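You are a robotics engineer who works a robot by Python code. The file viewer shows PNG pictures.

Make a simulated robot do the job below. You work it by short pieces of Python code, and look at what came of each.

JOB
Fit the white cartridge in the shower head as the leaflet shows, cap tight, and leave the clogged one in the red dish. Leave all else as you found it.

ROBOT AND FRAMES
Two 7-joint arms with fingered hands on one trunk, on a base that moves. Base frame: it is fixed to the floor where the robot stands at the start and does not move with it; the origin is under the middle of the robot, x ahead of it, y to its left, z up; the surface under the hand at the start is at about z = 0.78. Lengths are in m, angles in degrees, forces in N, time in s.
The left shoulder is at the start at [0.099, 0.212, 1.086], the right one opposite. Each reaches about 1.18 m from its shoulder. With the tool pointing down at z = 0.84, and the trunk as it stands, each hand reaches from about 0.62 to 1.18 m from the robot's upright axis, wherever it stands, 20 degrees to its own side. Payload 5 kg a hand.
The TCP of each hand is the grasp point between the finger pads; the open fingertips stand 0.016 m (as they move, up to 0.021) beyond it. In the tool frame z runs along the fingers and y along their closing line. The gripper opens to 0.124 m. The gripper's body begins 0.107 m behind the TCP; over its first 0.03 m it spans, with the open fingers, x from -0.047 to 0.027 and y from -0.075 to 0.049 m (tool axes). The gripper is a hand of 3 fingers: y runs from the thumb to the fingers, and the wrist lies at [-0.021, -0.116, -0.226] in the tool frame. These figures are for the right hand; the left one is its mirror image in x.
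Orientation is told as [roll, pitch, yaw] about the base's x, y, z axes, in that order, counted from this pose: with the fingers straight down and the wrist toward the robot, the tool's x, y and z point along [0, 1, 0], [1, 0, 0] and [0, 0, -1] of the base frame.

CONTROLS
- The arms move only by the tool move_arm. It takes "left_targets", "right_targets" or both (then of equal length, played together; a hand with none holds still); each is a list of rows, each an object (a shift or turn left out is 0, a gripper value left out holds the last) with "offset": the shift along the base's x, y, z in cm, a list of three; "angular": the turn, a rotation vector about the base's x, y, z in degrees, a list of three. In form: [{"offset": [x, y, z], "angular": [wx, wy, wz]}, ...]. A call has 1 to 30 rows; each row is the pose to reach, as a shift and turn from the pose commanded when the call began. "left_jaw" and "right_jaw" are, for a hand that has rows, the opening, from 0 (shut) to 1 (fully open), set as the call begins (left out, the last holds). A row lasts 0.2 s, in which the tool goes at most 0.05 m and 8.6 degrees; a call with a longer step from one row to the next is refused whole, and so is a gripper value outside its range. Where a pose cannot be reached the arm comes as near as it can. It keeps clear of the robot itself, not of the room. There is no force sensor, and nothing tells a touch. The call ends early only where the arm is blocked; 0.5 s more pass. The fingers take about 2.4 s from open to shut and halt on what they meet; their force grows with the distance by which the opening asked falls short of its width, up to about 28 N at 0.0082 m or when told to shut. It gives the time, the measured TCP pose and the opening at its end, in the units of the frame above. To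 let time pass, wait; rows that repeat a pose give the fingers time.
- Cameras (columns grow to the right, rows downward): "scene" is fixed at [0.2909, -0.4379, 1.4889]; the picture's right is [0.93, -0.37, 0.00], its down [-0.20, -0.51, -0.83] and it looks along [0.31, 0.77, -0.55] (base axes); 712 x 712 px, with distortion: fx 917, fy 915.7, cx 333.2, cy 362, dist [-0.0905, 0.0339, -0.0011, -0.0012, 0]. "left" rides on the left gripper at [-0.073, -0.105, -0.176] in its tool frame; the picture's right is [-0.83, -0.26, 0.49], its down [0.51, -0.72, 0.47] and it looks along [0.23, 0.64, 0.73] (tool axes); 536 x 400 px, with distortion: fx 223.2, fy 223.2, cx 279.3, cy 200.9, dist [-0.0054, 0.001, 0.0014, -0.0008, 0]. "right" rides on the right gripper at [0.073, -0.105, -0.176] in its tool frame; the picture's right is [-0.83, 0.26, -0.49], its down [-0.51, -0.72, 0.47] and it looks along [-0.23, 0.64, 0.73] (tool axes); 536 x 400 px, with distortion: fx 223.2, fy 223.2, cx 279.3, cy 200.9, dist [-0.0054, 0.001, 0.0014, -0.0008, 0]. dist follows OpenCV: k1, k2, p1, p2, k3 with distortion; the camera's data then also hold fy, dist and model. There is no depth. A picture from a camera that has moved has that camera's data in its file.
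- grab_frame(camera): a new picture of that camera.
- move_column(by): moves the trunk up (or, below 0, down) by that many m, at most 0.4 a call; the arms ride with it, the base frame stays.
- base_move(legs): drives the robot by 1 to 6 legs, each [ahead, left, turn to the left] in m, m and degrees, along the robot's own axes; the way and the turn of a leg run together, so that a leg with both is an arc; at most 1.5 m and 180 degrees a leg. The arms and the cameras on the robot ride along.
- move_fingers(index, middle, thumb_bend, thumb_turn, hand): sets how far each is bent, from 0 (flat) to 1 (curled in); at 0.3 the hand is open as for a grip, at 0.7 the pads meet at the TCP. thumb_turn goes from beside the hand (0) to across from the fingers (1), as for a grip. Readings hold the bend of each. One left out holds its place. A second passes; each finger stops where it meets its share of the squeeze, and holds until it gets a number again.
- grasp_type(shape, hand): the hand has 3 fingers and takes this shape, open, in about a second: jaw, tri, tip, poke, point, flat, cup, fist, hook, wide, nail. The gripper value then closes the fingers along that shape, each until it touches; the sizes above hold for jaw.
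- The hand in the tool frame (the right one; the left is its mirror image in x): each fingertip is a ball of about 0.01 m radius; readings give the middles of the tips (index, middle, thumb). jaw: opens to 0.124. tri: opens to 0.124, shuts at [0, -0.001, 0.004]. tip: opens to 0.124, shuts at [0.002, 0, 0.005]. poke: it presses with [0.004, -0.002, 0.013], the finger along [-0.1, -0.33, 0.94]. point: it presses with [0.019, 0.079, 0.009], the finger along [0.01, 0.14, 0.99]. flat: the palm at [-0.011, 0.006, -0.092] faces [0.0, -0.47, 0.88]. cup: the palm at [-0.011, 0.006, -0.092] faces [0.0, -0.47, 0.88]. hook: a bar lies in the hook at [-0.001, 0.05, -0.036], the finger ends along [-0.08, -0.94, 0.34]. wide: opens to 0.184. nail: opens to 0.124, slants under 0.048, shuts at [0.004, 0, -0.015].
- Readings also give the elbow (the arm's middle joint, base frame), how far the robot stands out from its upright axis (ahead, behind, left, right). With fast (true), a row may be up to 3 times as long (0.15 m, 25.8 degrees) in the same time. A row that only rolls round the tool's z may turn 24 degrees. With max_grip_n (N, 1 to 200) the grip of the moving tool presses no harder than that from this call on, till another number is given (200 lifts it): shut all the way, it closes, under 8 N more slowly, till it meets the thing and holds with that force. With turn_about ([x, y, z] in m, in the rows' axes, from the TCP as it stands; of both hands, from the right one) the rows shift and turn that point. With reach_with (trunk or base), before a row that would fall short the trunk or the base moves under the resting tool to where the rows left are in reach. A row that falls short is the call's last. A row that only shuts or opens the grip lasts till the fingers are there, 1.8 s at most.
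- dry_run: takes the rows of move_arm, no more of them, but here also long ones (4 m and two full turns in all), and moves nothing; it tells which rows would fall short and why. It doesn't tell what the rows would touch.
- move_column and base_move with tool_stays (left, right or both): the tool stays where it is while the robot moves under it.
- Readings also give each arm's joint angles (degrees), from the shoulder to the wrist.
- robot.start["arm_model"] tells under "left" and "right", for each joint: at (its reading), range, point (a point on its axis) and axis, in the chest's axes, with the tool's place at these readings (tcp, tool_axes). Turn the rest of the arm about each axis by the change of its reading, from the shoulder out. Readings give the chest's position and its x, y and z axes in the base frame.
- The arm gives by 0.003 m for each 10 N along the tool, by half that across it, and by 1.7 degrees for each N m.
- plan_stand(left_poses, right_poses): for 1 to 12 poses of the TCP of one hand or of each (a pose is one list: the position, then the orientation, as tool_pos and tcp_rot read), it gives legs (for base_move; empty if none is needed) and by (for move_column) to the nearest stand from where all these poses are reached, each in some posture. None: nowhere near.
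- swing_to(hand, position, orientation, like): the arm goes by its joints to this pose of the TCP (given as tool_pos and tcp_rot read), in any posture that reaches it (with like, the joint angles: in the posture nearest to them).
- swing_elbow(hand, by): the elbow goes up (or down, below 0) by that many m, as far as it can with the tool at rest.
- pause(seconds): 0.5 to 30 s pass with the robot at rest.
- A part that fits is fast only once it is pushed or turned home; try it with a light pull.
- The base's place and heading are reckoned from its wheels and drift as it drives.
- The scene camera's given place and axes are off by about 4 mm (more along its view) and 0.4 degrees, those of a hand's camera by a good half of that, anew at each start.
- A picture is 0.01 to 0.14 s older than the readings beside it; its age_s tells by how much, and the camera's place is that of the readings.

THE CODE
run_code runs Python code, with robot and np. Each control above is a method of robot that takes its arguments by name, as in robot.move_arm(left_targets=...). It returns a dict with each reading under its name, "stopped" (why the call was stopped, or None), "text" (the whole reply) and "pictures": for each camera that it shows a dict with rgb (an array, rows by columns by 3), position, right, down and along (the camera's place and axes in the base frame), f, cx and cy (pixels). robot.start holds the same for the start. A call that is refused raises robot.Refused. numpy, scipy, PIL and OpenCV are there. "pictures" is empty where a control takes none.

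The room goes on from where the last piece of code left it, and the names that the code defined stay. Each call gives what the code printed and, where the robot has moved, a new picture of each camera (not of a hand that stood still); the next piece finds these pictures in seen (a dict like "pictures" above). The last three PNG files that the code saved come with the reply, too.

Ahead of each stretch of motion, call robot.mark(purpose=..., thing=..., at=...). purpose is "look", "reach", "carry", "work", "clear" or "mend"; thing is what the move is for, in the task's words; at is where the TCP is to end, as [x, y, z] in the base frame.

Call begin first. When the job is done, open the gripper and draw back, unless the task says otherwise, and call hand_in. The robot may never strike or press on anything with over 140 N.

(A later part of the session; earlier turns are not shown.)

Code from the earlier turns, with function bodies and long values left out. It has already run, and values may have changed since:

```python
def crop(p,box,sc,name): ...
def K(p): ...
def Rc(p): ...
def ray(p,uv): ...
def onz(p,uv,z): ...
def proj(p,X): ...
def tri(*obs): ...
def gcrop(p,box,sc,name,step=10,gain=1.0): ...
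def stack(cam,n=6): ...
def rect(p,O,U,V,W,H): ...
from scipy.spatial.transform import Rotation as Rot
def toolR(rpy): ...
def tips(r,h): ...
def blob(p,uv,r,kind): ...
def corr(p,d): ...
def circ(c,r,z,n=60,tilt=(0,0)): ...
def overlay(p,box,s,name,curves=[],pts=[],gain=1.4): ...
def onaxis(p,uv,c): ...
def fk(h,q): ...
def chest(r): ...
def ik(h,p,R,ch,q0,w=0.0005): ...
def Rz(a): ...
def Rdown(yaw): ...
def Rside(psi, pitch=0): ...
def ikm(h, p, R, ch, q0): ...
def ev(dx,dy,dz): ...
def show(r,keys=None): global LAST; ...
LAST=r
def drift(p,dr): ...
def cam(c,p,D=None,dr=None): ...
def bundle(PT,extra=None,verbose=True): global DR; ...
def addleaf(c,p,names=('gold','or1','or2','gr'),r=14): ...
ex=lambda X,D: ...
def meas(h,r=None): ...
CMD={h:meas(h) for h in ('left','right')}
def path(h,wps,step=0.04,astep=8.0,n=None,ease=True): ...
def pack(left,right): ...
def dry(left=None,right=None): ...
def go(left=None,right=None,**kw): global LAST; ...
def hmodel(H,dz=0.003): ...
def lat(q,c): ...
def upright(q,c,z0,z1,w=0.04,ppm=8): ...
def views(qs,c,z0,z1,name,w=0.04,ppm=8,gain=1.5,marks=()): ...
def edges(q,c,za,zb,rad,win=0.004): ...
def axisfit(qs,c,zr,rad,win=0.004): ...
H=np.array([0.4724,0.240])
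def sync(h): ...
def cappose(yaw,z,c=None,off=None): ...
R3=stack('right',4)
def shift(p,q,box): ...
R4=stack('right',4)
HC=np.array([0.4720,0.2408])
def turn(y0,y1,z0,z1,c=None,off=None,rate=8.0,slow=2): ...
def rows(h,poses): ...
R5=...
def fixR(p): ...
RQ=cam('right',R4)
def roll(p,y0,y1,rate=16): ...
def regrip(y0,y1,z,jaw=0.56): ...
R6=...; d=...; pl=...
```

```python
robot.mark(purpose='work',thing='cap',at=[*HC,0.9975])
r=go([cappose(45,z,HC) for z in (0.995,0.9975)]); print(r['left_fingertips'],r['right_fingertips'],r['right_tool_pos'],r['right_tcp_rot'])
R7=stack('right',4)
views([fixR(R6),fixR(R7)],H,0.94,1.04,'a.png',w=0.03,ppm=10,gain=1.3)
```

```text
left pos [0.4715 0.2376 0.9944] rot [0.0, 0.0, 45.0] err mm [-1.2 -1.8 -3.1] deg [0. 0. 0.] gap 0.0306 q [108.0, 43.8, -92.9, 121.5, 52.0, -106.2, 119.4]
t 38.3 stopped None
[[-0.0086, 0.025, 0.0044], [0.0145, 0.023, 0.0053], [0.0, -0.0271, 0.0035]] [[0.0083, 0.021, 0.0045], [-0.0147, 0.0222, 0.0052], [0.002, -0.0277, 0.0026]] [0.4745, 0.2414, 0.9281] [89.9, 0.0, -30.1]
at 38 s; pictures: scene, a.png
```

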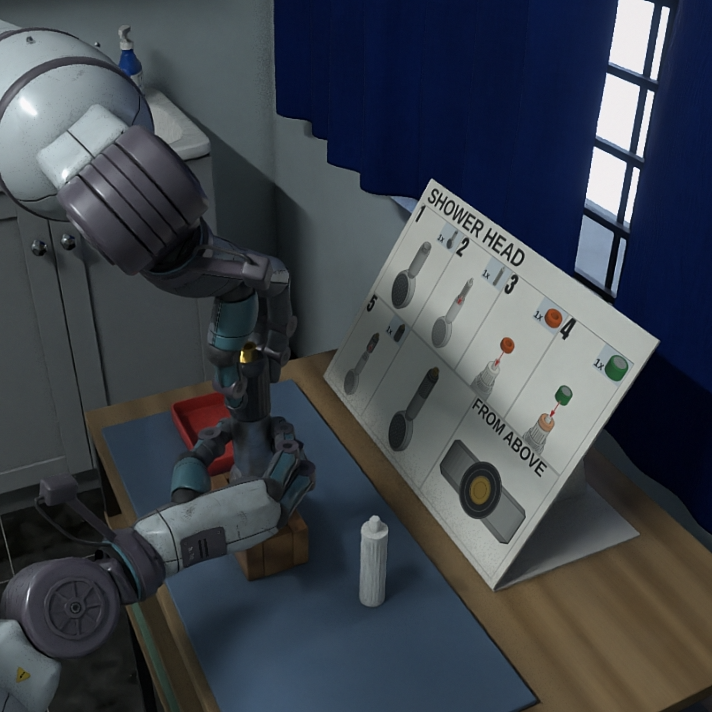

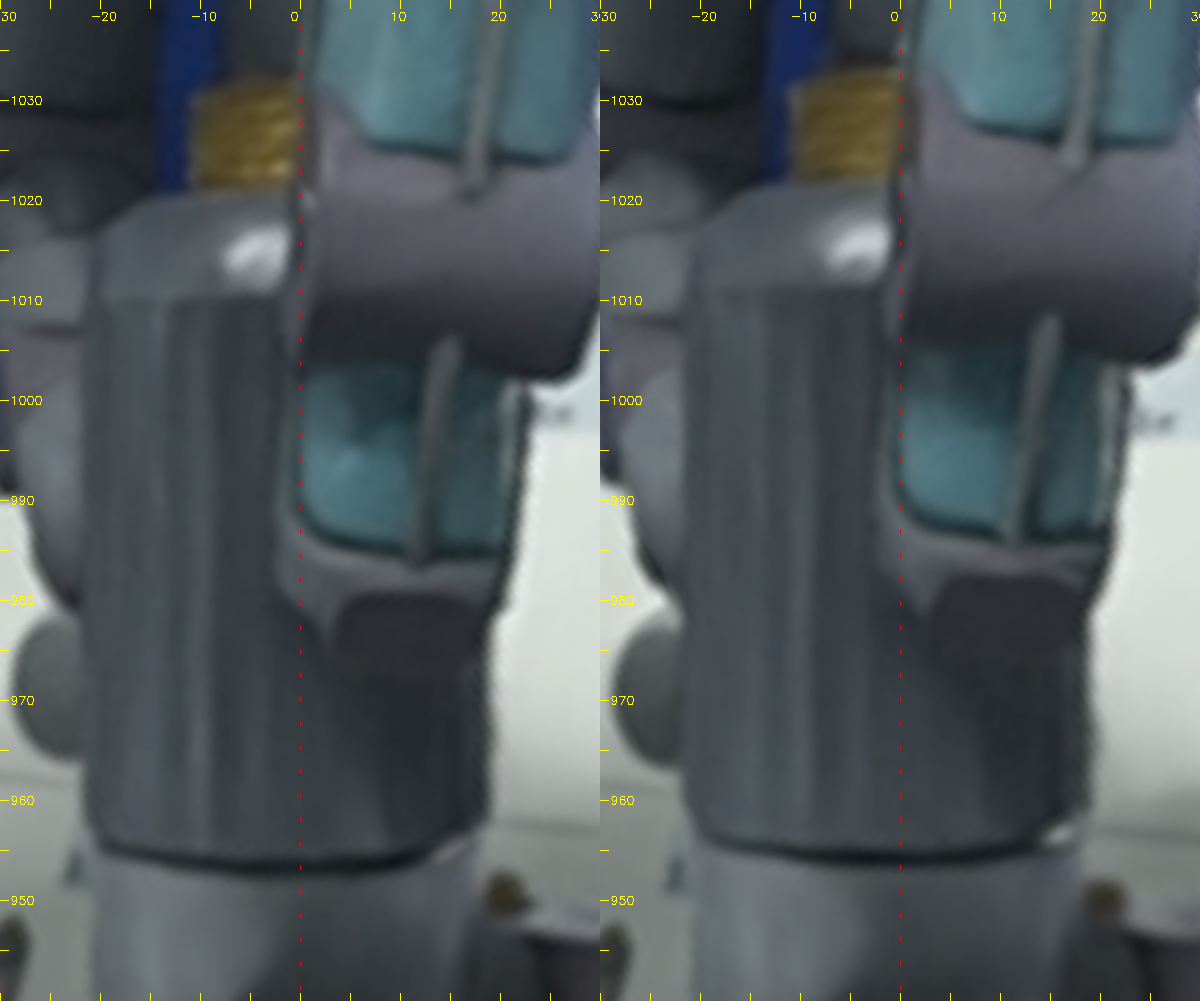

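```python
robot.mark(purpose='work',thing='cap',at=[*HC,0.996])
go([cappose(45,0.9925,HC)])
r=regrip(45,-140,0.9915); print(r['left_fingertips'])
pl=turn(-140,40,0.9915,0.9955)
d=dry(pl)
if 'every row' in d['text'] and not r['stopped']:
    r=go(pl); print(r['left_fingertips'],r['right_fingertips'],r['right_tool_pos'],r['right_tcp_rot'])
    S8=stack('scene',4); R8=stack('right',4)
    views([fixR(R6),fixR(R8)],H,0.94,1.04,'a.png',w=0.03,ppm=10,gain=1.3)
```

```text
left pos [0.4732 0.2387 0.9923] rot [0.0, 0.2, 44.9] err mm [ 0.5 -0.7 -0.2] deg [-0.1  0.1 -0.1] gap 0.0302 q [107.7, 43.8, -92.9, 121.4, 51.8, -106.0, 119.4]
t 38.9 stopped None
left pos [0.473  0.2387 0.9927] rot [0.0, 0.2, 45.0] err mm [ 0.3 -0.7  0.2] deg [-0.1  0.1 -0. ] gap 0.0674 q [107.8, 43.8, -92.8, 121.4, 51.9, -106.0, 119.3]
t 40.6 stopped None
left pos [0.4709 0.2414 0.9925] rot [0.2, 0.1, -140.1] err mm [-0.5 -0.9  1. ] deg [-0.1 -0.2 -0.1] gap 0.0675 q [107.2, 44.2, -90.2, 91.1, 122.8, -88.4, -94.8]
t 43.8 stopped None
left pos [0.4715 0.2404 0.9916] rot [0.1, 0.0, -140.1] err mm [ 0.1 -1.9  0.1] deg [-0.1 -0.1 -0.1] gap 0.0297 q [107.2, 44.2, -90.2, 91.0, 122.9, -88.5, -94.7]
t 46.1 stopped None
[[-0.0099, 0.0252, 0.0051], [0.0156, 0.0252, 0.0046], [0.0, -0.0257, 0.0038]]
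25 0 every row is in reach
left fingertips at the last pose, as now bent (base frame): [[0.498, 0.247, 0.991], [0.482, 0.267, 0.991], [0.453, 0.222, 0.993]]
left pos [0.4733 0.2386 0.9951] rot [-0.1, -0.1, 40.0] err mm [ 0.7 -0.7 -0.4] deg [-0.  -0.1 -0. ] gap 0.0272 q [109.6, 45.0, -95.1, 122.6, 51.0, -102.3, 116.0]
t 51.6 stopped None
[[-0.0088, 0.024, 0.0045], [0.0156, 0.0233, 0.0055], [-0.0015, -0.0261, 0.0036]] [[0.0074, 0.021, 0.005], [-0.0158, 0.0216, 0.004], [0.0007, -0.0277, 0.0024]] [0.4756, 0.2423, 0.926] [89.9, -0.1, -30.0]
at 52 s; pictures: scene, left, a.png
```

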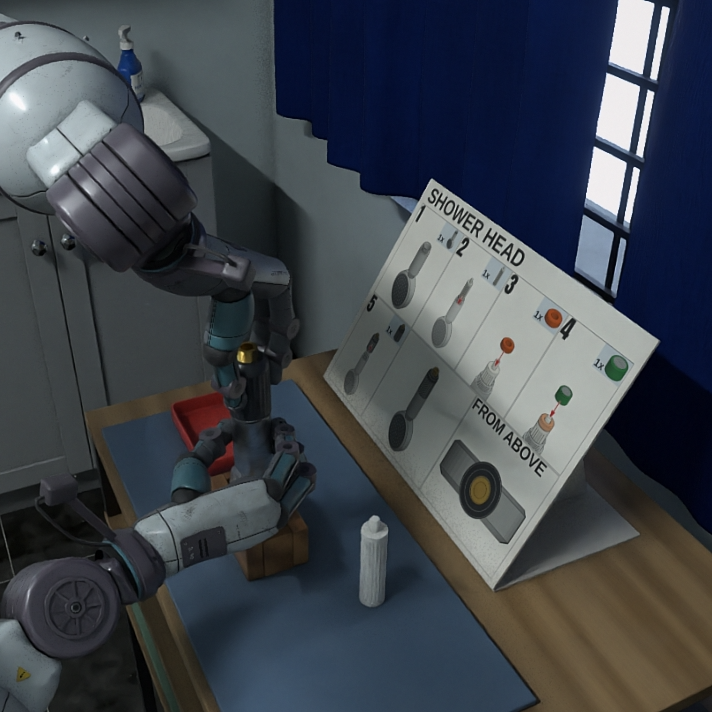

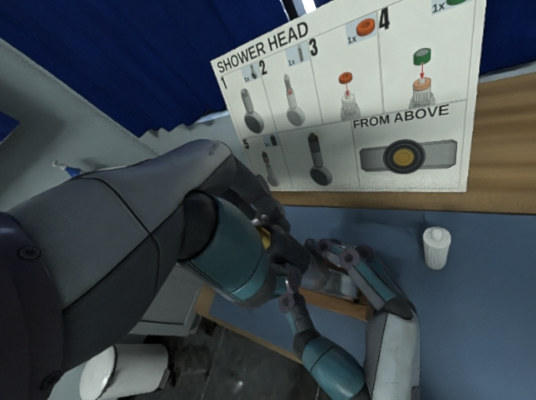

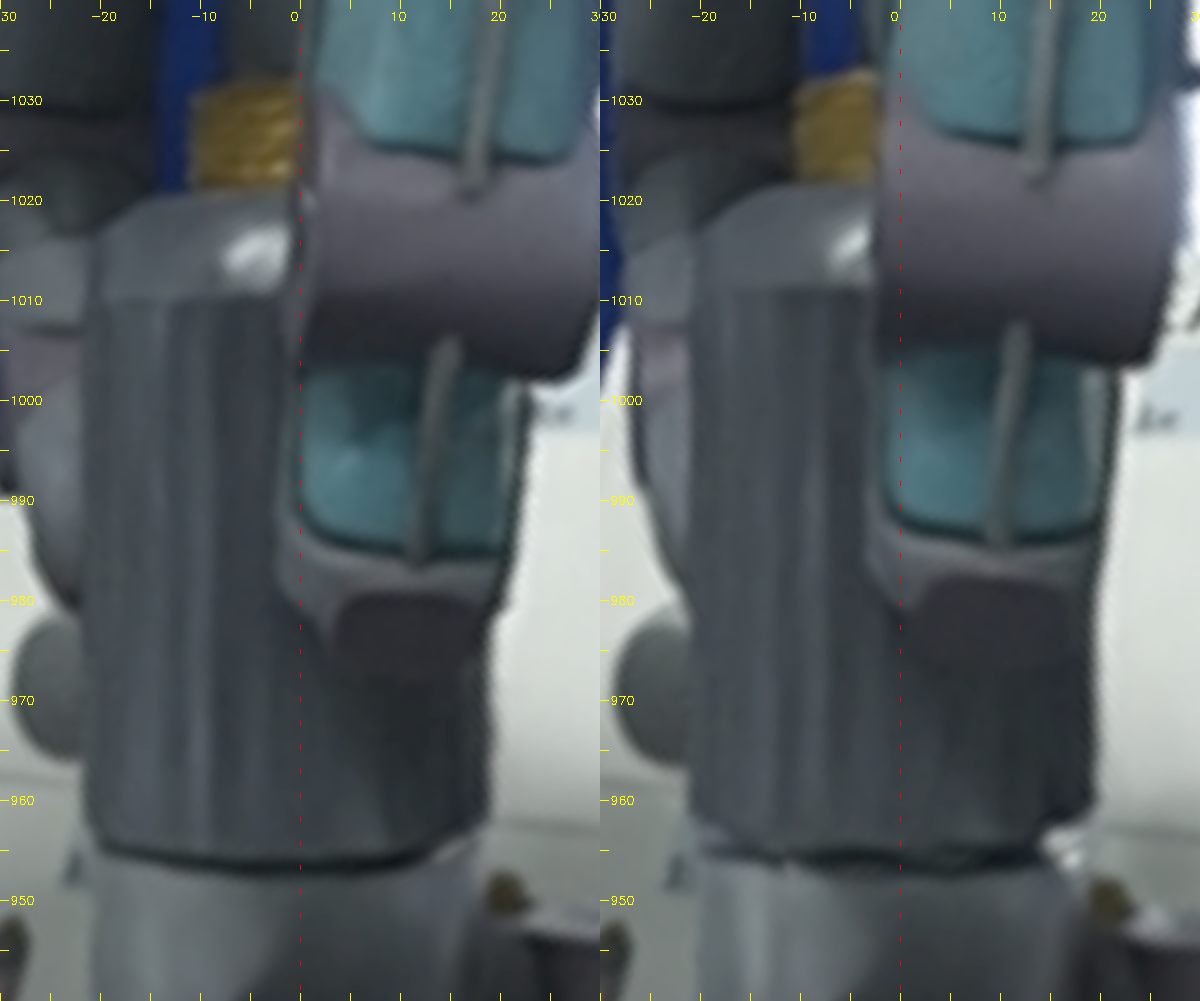

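```python
robot.mark(purpose='work',thing='cap',at=[*HC,0.9995])
r=go([cappose(40,z,HC) for z in (0.9975,0.9995)]); print(r['left_fingertips'],r['right_fingertips'],r['right_tool_pos'],r['right_tcp_rot'])
R9=stack('right',4)
views([fixR(R8),fixR(R9)],H,0.94,1.04,'a.png',w=0.03,ppm=10,gain=1.3)
```

```text
left pos [0.4717 0.2391 0.9961] rot [0.1, -0.1, 40.0] err mm [-0.9 -0.2 -3.4] deg [ 0.1 -0.   0. ] gap 0.0271 q [109.7, 45.1, -95.0, 122.6, 51.2, -102.4, 115.7]
t 52.5 stopped None
[[-0.0088, 0.024, 0.0045], [0.0156, 0.0233, 0.0055], [-0.0015, -0.0261, 0.0036]] [[0.0074, 0.021, 0.005], [-0.015, 0.0216, 0.0041], [0.0007, -0.0277, 0.0024]] [0.4756, 0.243, 0.9279] [89.9, 0.0, -30.0]
at 52 s; pictures: scene, a.png
```

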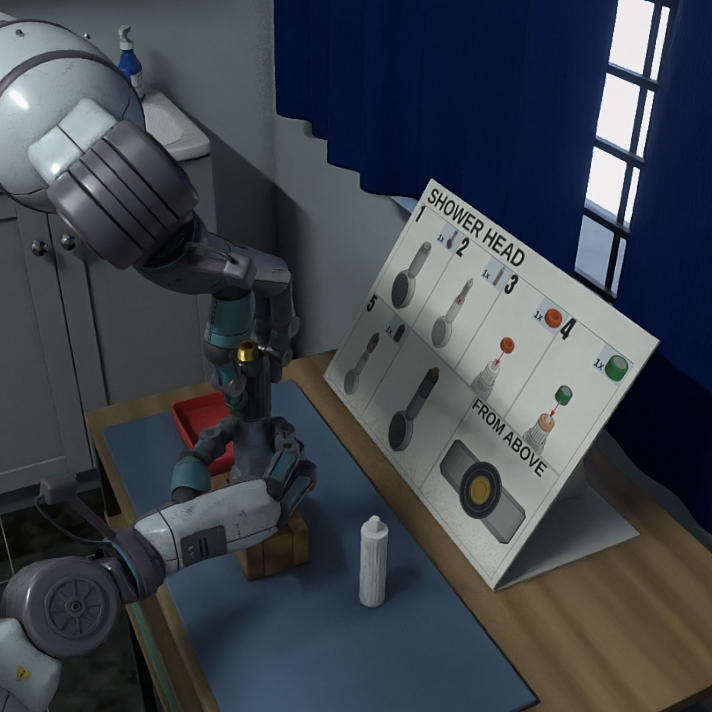

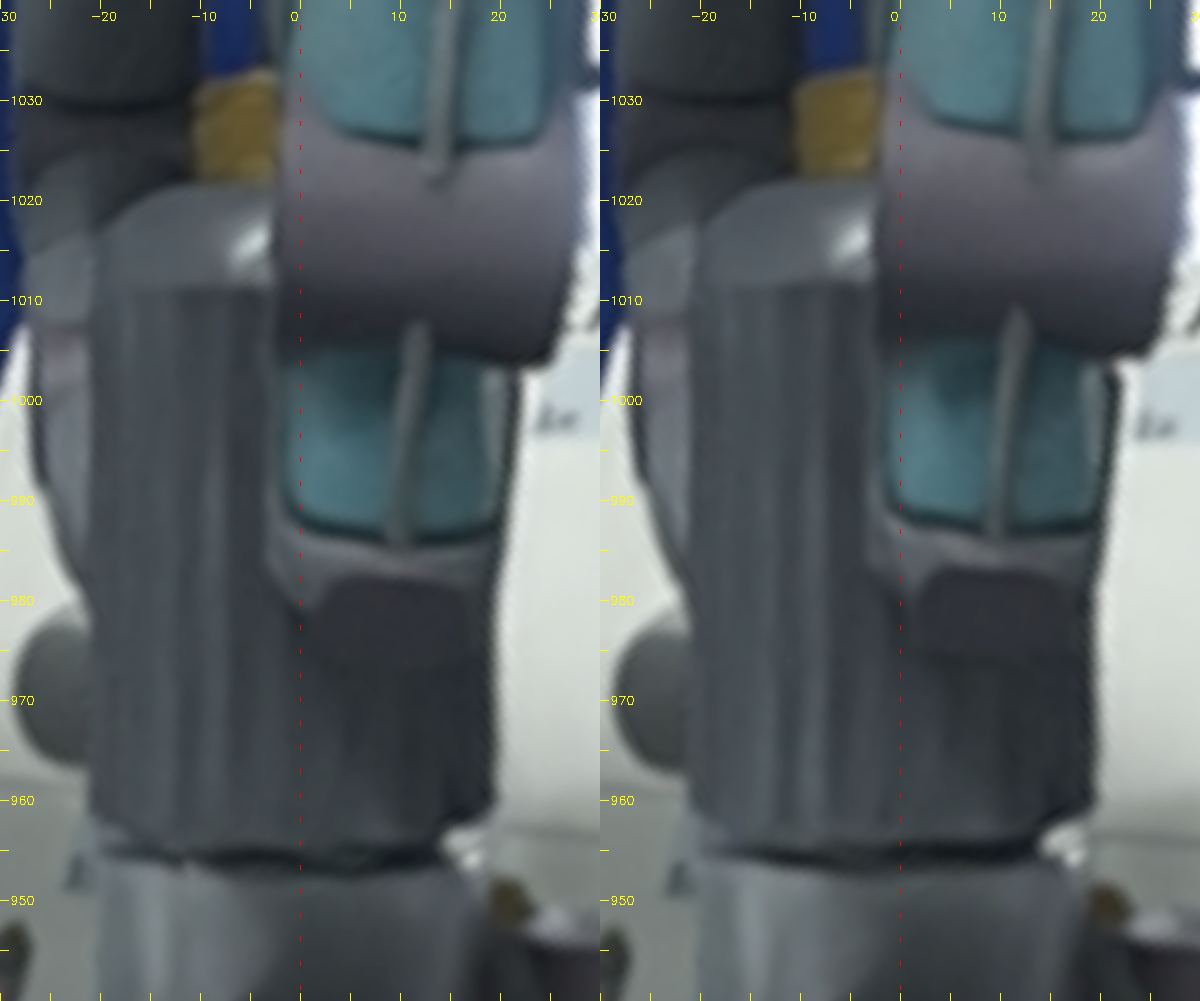

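```python
robot.mark(purpose='work',thing='cap',at=[*HC,0.998])
go([cappose(40,0.9945,HC)])
r=regrip(40,-140,0.993); print(r['left_fingertips'])
pl=turn(-140,40,0.993,0.998)
d=dry(pl)
if 'every row' in d['text'] and not r['stopped']:
    r=go(pl); print(r['left_fingertips'],r['right_fingertips'],r['right_tool_pos'],r['right_tcp_rot'])
    S10=stack('scene',4); R10=stack('right',4)
    views([fixR(R8),fixR(R10)],H,0.94,1.04,'a.png',w=0.03,ppm=10,gain=1.3)
```

```text
left pos [0.4719 0.239  0.9939] rot [0.0, -0.1, 40.0] err mm [-0.7 -0.3 -0.6] deg [ 0.1 -0.1 -0. ] gap 0.0268 q [110.2, 45.0, -95.8, 122.6, 51.2, -101.9, 116.2]
t 53.3 stopped None
left pos [0.4722 0.239  0.9949] rot [-0.1, 0.2, 39.9] err mm [-0.4 -0.3  0.4] deg [-0.2  0.1 -0.1] gap 0.0679 q [110.3, 45.1, -95.7, 122.6, 51.5, -101.8, 116.1]
t 55.0 stopped None
left pos [0.4701 0.2424 0.9933] rot [0.1, 0.1, -139.8] err mm [-1.3  0.1  0.3] deg [-0.  -0.1  0.2] gap 0.0678 q [108.4, 44.3, -91.5, 91.2, 123.6, -87.8, -94.8]
t 58.2 stopped None
left pos [0.47   0.242  0.9929] rot [0.0, 0.1, -139.8] err mm [-1.4 -0.3 -0.1] deg [ 0.1 -0.1  0.2] gap 0.0306 q [108.4, 44.3, -91.5, 91.2, 123.6, -87.8, -94.7]
t 60.5 stopped None
[[-0.0085, 0.0237, 0.005], [0.0164, 0.0247, 0.004], [0.0, -0.026, 0.0032]]
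25 0 every row is in reach
left fingertips at the last pose, as now bent (base frame): [[0.497, 0.247, 0.993], [0.482, 0.267, 0.994], [0.453, 0.222, 0.995]]
left pos [0.4725 0.2379 0.997 ] rot [-0.2, -0.3, 40.0] err mm [-0.1 -1.4 -1. ] deg [ 0.  -0.4 -0. ] gap 0.028 q [112.3, 44.9, -97.5, 122.8, 52.2, -101.2, 117.1]
t 66.0 stopped None
[[-0.0085, 0.0237, 0.005], [0.0169, 0.0233, 0.004], [0.0, -0.0256, 0.0047]] [[0.0097, 0.0211, 0.0044], [-0.0151, 0.0227, 0.0038], [0.0006, -0.0275, 0.0026]] [0.476, 0.2423, 0.9272] [89.9, 0.1, -30.0]
at 66 s; pictures: scene, a.png
```

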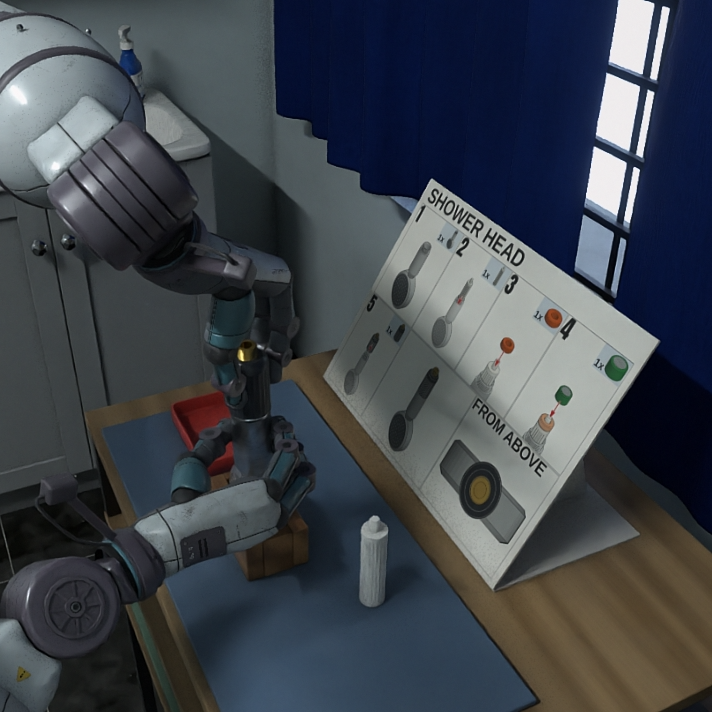

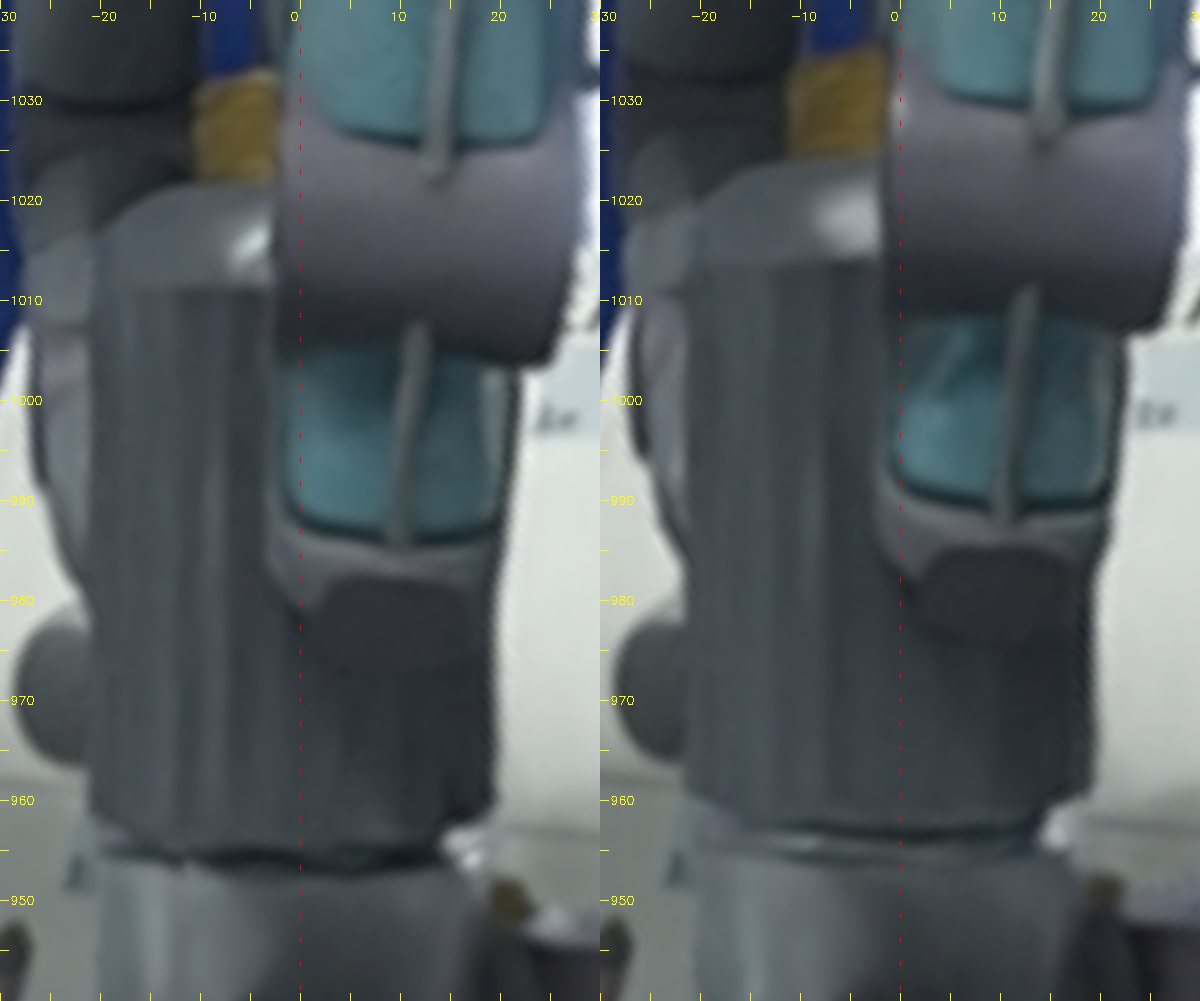

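```python
robot.mark(purpose='work',thing='cap',at=[*HC,1.001])
r=go([cappose(40,z,HC) for z in (1.001,)]); print(r['left_fingertips'],r['right_fingertips'],r['right_tool_pos'],r['right_tcp_rot'])
R11=stack('right',4)
views([fixR(R10),fixR(R11)],H,0.94,1.04,'a.png',w=0.03,ppm=10,gain=1.3)
```

```text
left pos [0.4732 0.238  0.9981] rot [-0.1, -0.3, 40.0] err mm [ 0.6 -1.3 -2.9] deg [ 0.1 -0.3 -0. ] gap 0.0277 q [112.3, 44.9, -97.4, 122.8, 52.4, -101.3, 116.9]
t 66.6 stopped None
[[-0.0085, 0.0237, 0.005], [0.0169, 0.0233, 0.004], [-0.0007, -0.0274, 0.0039]] [[0.0097, 0.0211, 0.0044], [-0.0151, 0.0227, 0.0038], [0.0006, -0.0275, 0.0026]] [0.4752, 0.2424, 0.9276] [90.0, 0.1, -30.0]
at 67 s; pictures: scene, a.png
```

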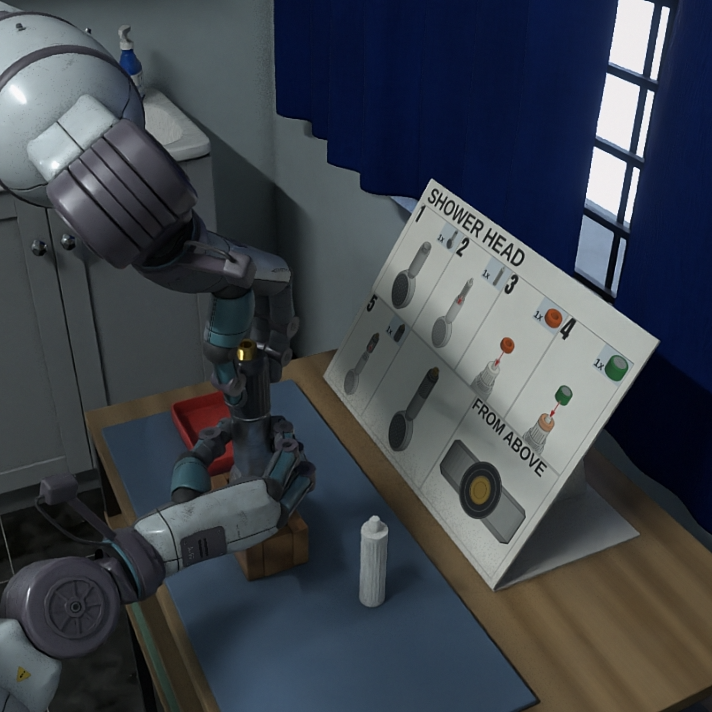

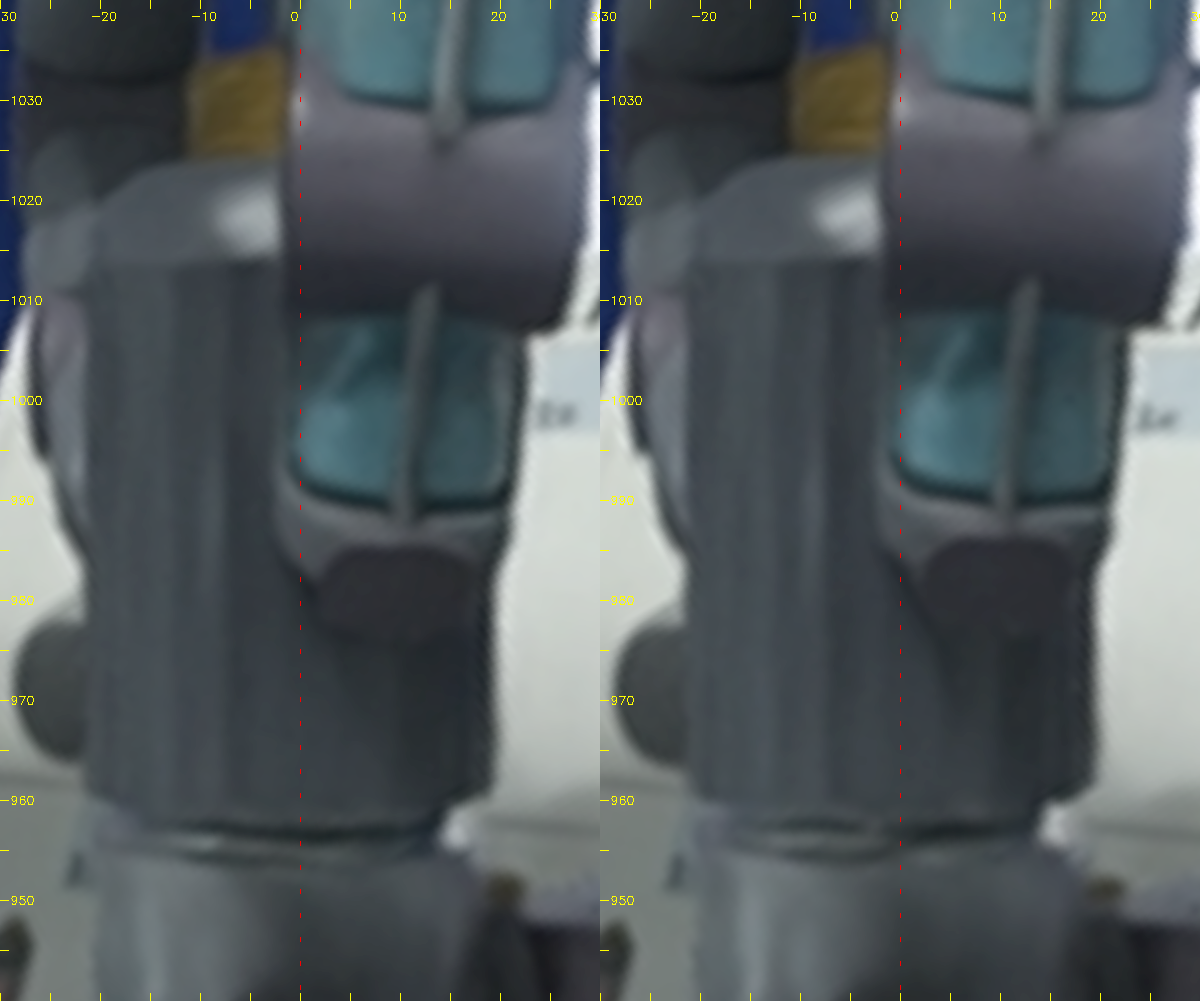

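```python
def stroke(y0,z,y1=40):
    robot.mark(purpose='work',thing='cap',at=[*HC,z+0.006])
    r=regrip(y0,-140,z)
    if r['stopped']: return r
    pl=turn(-140,y1,z,z+0.002)+[cappose(y1,z+0.0065,HC)]
    d=robot.dry_run(**pack(pl,None))
    if 'every row' not in d['text']: print(d['text']); return None
    r=go(pl); print(r['left_fingertips'],r['right_fingertips'],r['right_tool_pos'],r['right_tcp_rot']); return r
r=stroke(40,0.9945)
R12=stack('right',4)
views([fixR(R11),fixR(R12)],H,0.94,1.05,'a.png',w=0.03,ppm=10,gain=1.3)
```

```text
left pos [0.4732 0.239  1.0016] rot [-0.2, -0.2, 40.0] err mm [ 0.6 -0.3  0.6] deg [-0.  -0.3 -0. ] gap 0.0679 q [112.6, 45.0, -97.1, 122.8, 52.7, -101.3, 116.7]
t 68.4 stopped None
left pos [0.4718 0.2409 0.995 ] rot [0.2, -0.1, -140.0] err mm [ 0.4 -1.4  0.5] deg [-0.2 -0.1  0. ] gap 0.0681 q [110.3, 44.3, -93.5, 91.3, 125.0, -87.1, -95.5]
t 71.7 stopped None
left pos [0.4717 0.241  0.9946] rot [0.1, 0.0, -139.9] err mm [ 0.3 -1.3  0.1] deg [-0.1 -0.1  0.1] gap 0.0324 q [110.3, 44.3, -93.5, 91.3, 124.9, -87.2, -95.4]
t 74.4 stopped None
left pos [0.4734 0.2375 0.9985] rot [-0.3, 0.0, 40.3] err mm [ 0.8 -1.8 -2.5] deg [-0.2 -0.2  0.3] gap 0.0307 q [113.8, 44.6, -99.3, 122.7, 53.3, -100.2, 118.0]
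t 80.1 stopped None
[[-0.0087, 0.0259, 0.0047], [0.0156, 0.0257, 0.004], [-0.0013, -0.0256, 0.0027]] [[0.009, 0.0211, 0.0053], [-0.0151, 0.0227, 0.0038], [0.0006, -0.0275, 0.0026]] [0.4766, 0.2423, 0.9274] [89.9, 0.0, -29.9]
at 80 s; pictures: scene, a.png
```

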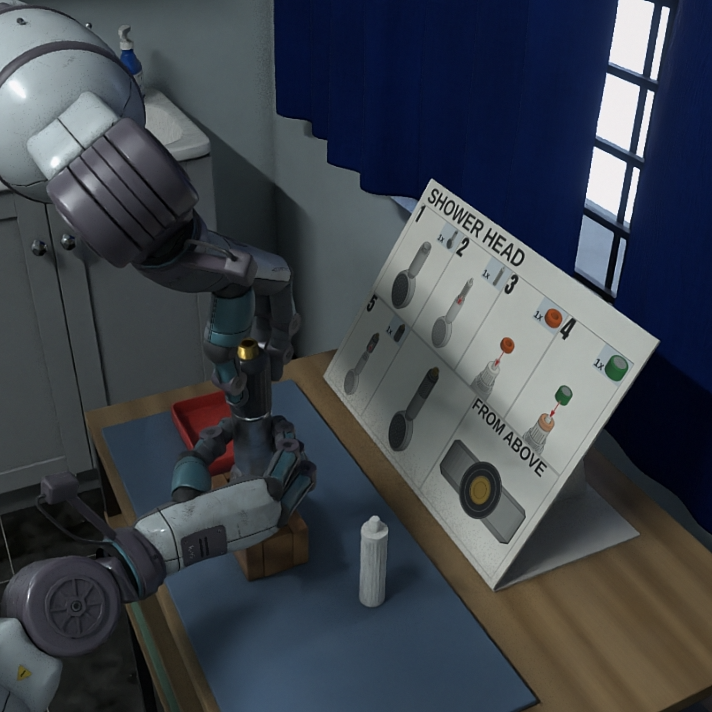

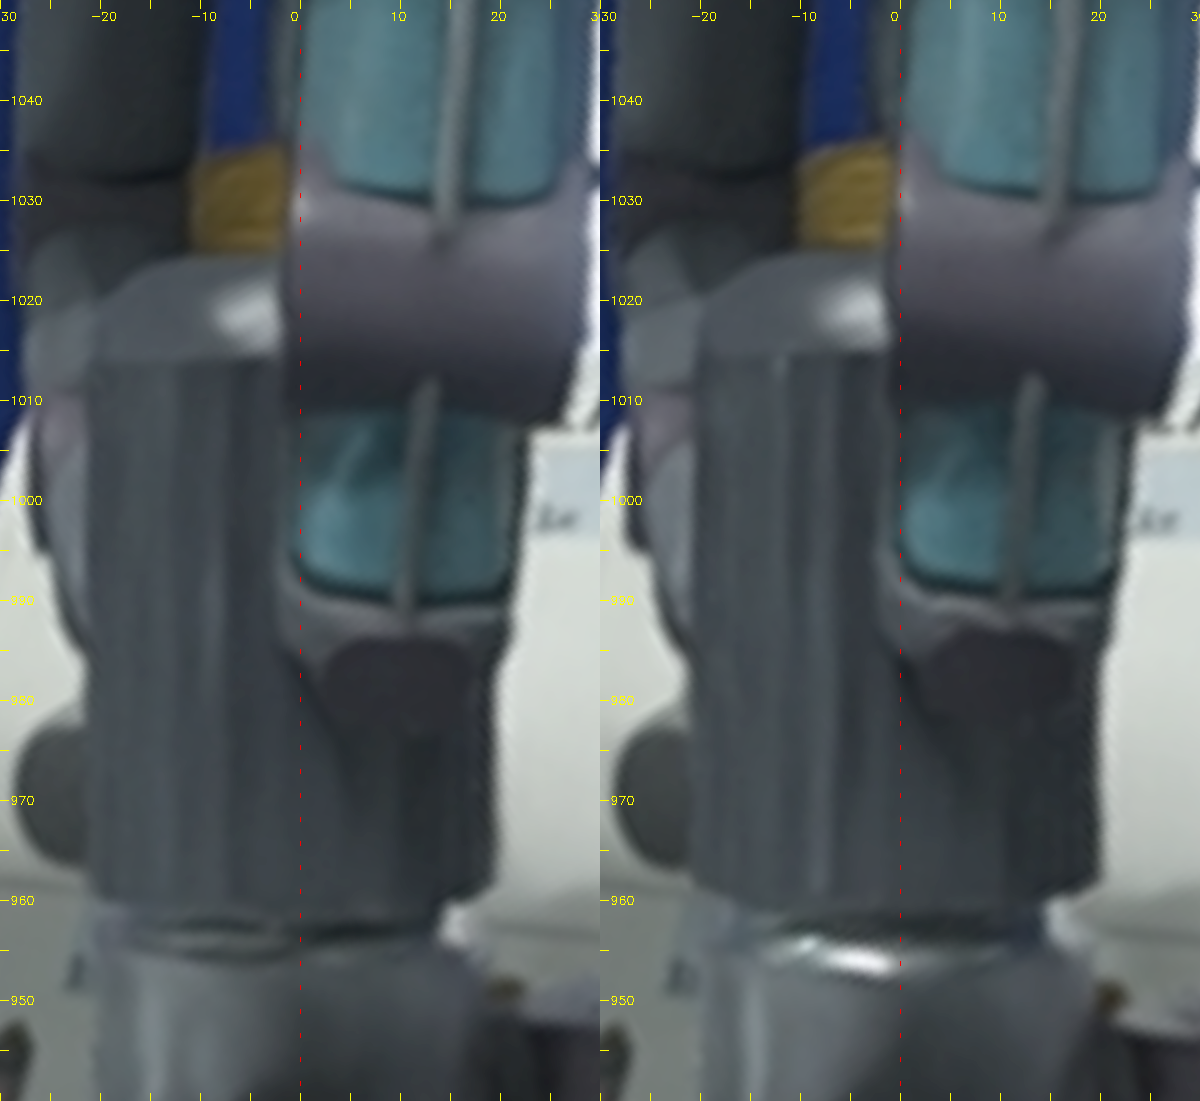

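```python
def stroke(y0,z,ya=-160,y1=60):
    robot.mark(purpose='work',thing='cap',at=[*HC,z+0.006])
    d=robot.dry_run(**pack(roll(CMD['left'][0],y0,ya),None))
    if 'every row' not in d['text']: print(d['text']); return None
    r=regrip(y0,ya,z)
    if r['stopped']: return r
    pl=turn(ya,y1,z,z+0.0025,rate=8.4)+[cappose(y1,z+0.007,HC)]
    d=robot.dry_run(**pack(pl,None))
    if 'every row' not in d['text']: print(d['text']); return None
    r=go(pl); print(r['left_fingertips'],r['right_fingertips'],r['right_tool_pos'],r['right_tcp_rot']); return r
print(len(turn(-160,60,0,0,rate=8.4)),len(turn(-155,55,0,0,rate=8.4)))
r=stroke(40,0.996,-155,55)
R13=stack('right',4)
views([fixR(R12),fixR(R13)],H,0.94,1.05,'a.png',w=0.03,ppm=10,gain=1.3)
```

```text
29 27
left pos [0.4722 0.2382 1.0018] rot [-0.1, 0.1, 40.2] err mm [-0.4 -1.1  0.8] deg [-0.1  0.   0.2] gap 0.0687 q [114.0, 44.8, -99.1, 122.7, 53.6, -100.3, 117.5]
t 81.8 stopped None
left pos [0.4717 0.2427 0.997 ] rot [0.1, -0.1, -155.1] err mm [-0.1  0.3  1. ] deg [-0.1  0.  -0.1] gap 0.0687 q [110.9, 40.8, -94.2, 88.7, 124.0, -95.4, -107.0]
t 85.1 stopped None
left pos [0.4714 0.2424 0.9971] rot [0.0, -0.1, -155.1] err mm [-0.4  0.   1.1] deg [-0.   0.1 -0.1] gap 0.0342 q [110.9, 40.8, -94.2, 88.8, 123.9, -95.4, -106.8]
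t 87.8 stopped None
left pos [0.4724 0.2391 1.0036] rot [0.1, 0.1, 54.9] err mm [-0.5 -0.4  0.6] deg [-0.   0.1 -0.1] gap 0.0323 q [117.1, 40.5, -102.6, 119.0, 61.2, -105.3, 132.1]
t 93.9 stopped None
[[-0.0103, 0.0234, 0.0036], [0.0149, 0.0274, 0.0042], [0.0003, -0.0229, 0.0035]] [[0.0081, 0.0187, 0.0044], [-0.015, 0.022, 0.0048], [0.0005, -0.0278, 0.0033]] [0.4743, 0.2409, 0.9268] [90.1, -0.1, -30.0]
at 94 s; pictures: scene, left, a.png
```

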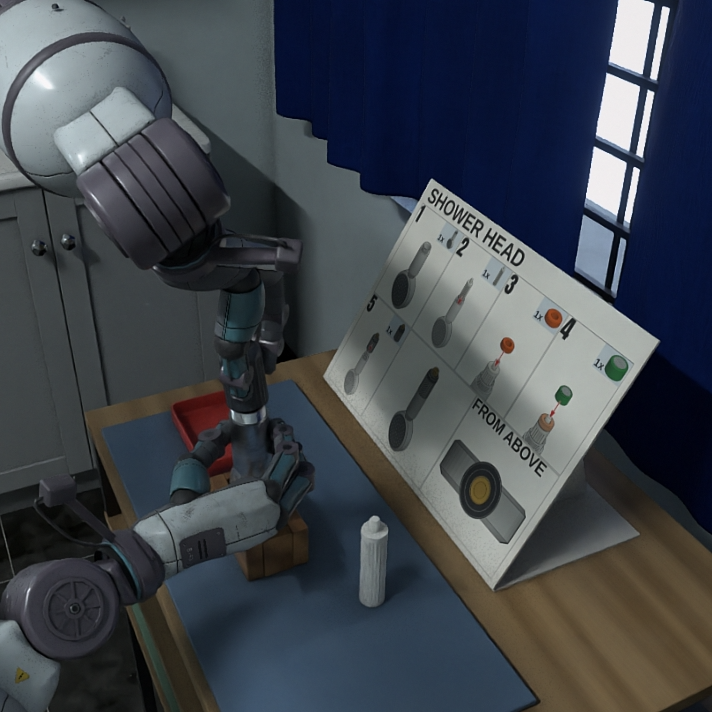

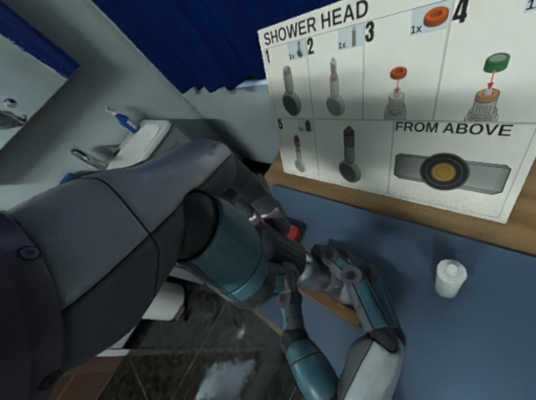

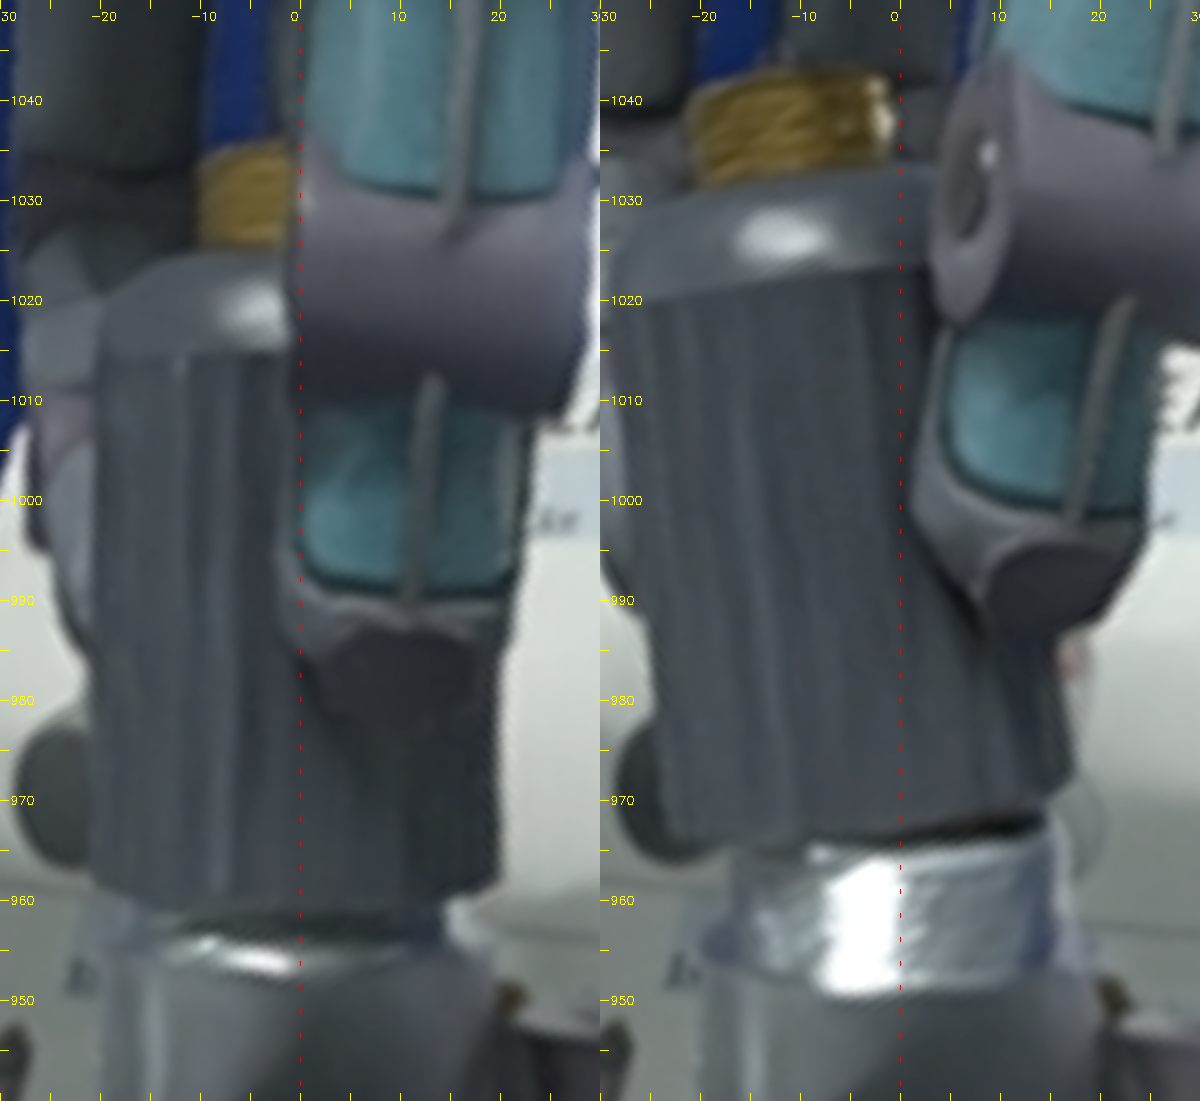

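```python
S13=stack('scene',6); L13=stack('left',6); r13=LAST
views([cam('scene',S13),fixR(R13),cam('left',L13)],H,0.92,1.06,'a.png',w=0.04,ppm=6,gain=1.8,marks=(20,))
gcrop(L13,(220,180,360,320),7,'b.png',gain=1.9)
print(lat(cam('scene',S13),H),lat(RQ,H),lat(cam('left',L13),H),r13['left_bend'])
```

```text
(array([ 0.9656, -0.26  ,  0.    ]), array([0.26  , 0.9656, 0.    ])) (array([ 0.4857, -0.8741,  0.    ]), array([0.8741, 0.4857, 0.    ])) (array([0.9999, 0.011 , 0.    ]), array([-0.011 ,  0.9999,  0.    ])) [0.62, 0.58, 0.6, 1.0]
at 94 s; pictures: a.png, b.png
```

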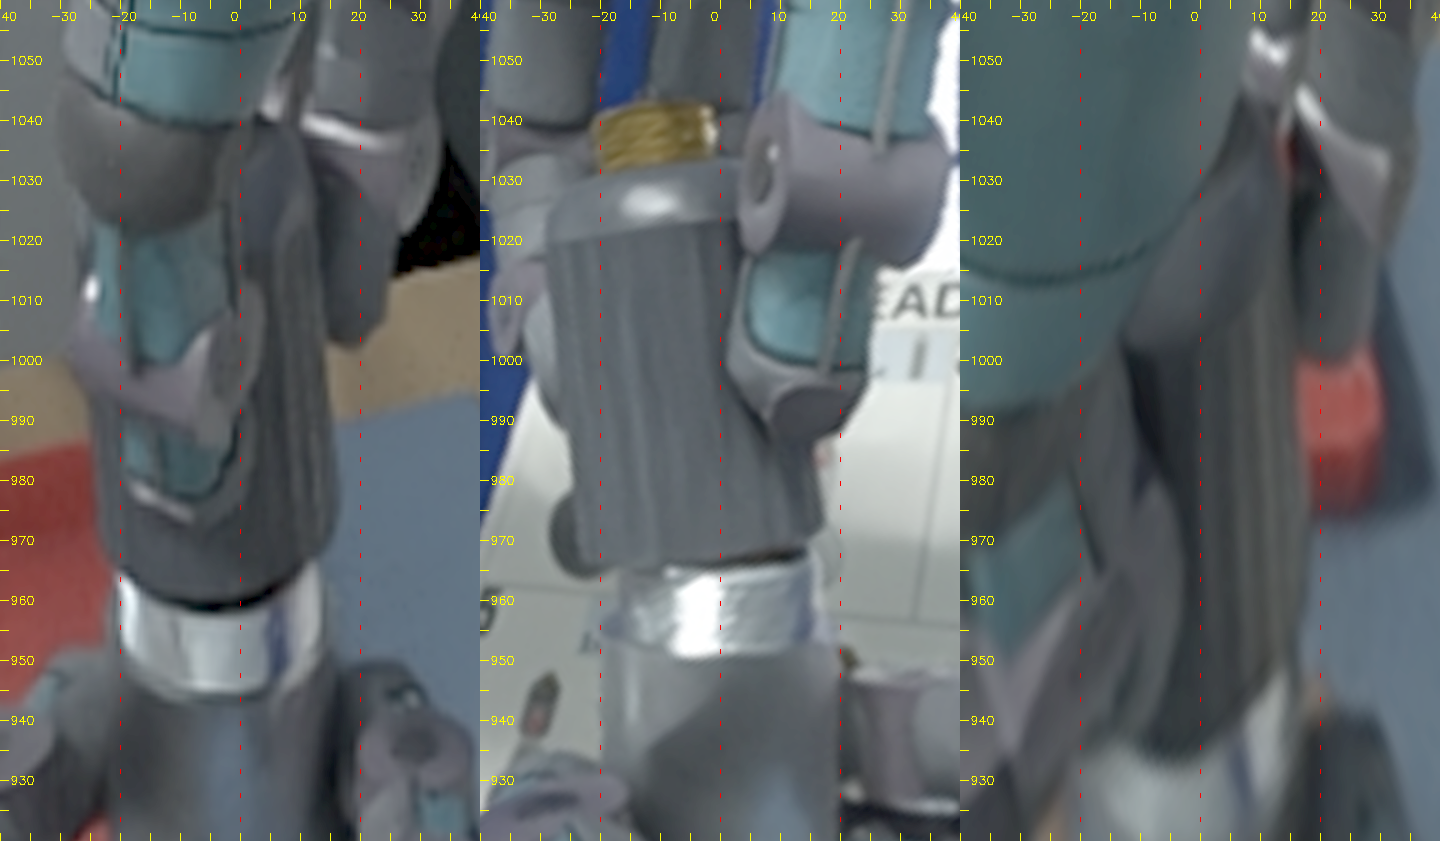

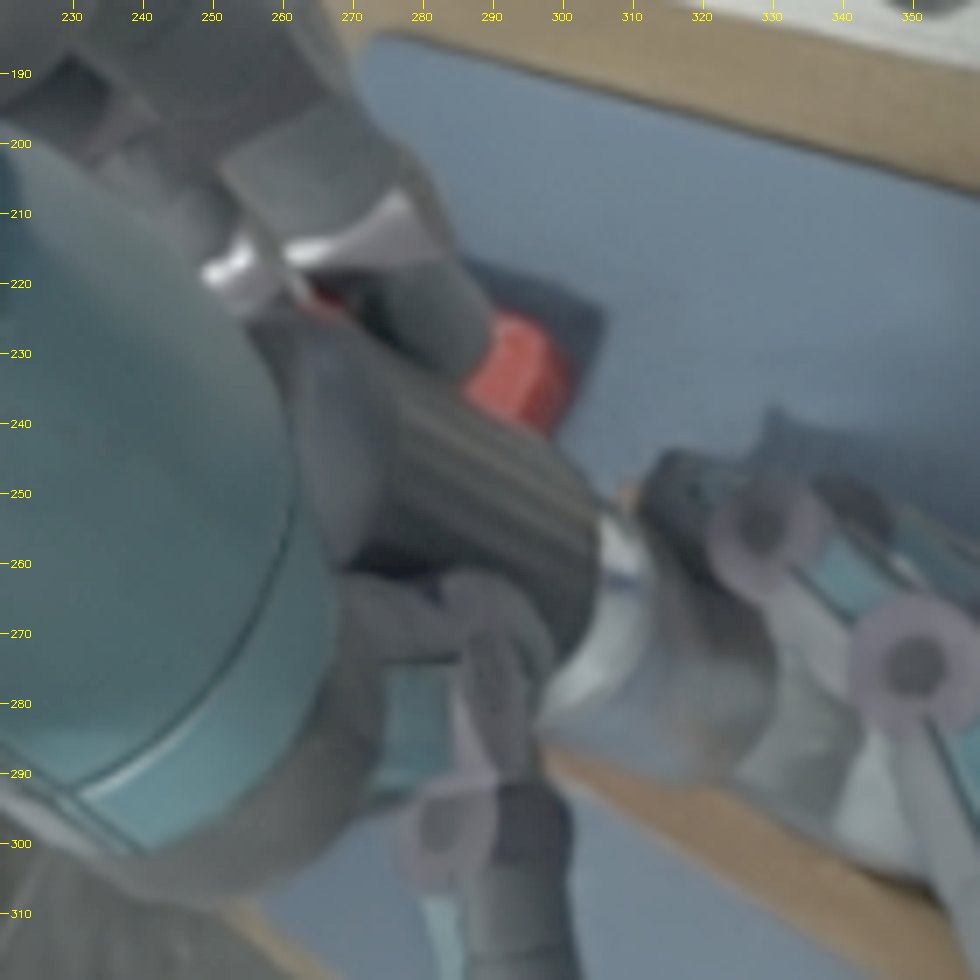

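```python
a=np.array([-0.055,0.095,1]); a/=np.linalg.norm(a); rv=np.cross(a,[0,0,1]); rv*=np.arcsin(np.linalg.norm(rv))/np.linalg.norm(rv)
M0=np.array([0.4692,0.2417,0.968]); p0,Rr=CMD['left']
def piv(t,d):
    Q=Rot.from_rotvec(rv*t).as_matrix(); return (M0+Q@(p0-M0)+d,Q@Rr)
pl=[piv(.5,np.array([-.0002,-.001,.002])),piv(1,np.array([-.0004,-.002,.005]))]+[piv(1,np.array([-.0004,-.002,z])) for z in (.012,.022,.034,.046,.056,.062)]
d=dry(pl)
if 'every row' in d['text']:
    robot.mark(purpose='carry',thing='cap',at=pl[-1][0].tolist())
    r=go(pl); print(r['left_fingertips'])
    S14=stack('scene',6); R14=stack('right',6); L14=stack('left',4); r14=r
    views([cam('scene',S14),fixR(R14)],H,0.94,1.11,'a.png',w=0.04,ppm=7,gain=1.5,marks=(20,))
```

```text
8 0 every row is in reach
left fingertips at the last pose, as now bent (base frame): [[0.496, 0.247, 1.061], [0.478, 0.265, 1.062], [0.461, 0.215, 1.061]]
left pos [0.4736 0.2329 1.0642] rot [5.8, -2.8, 54.8] err mm [-0.8 -1.3 -0.2] deg [ 0.2 -0.  -0.1] gap 0.0323 q [133.9, 33.9, -115.4, 116.3, 75.0, -102.0, 131.6]
t 96.0 stopped None
[[-0.0094, 0.0238, 0.004], [0.0149, 0.0293, 0.005], [0.0003, -0.0229, 0.0035]]
at 96 s; pictures: scene, left, a.png
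```

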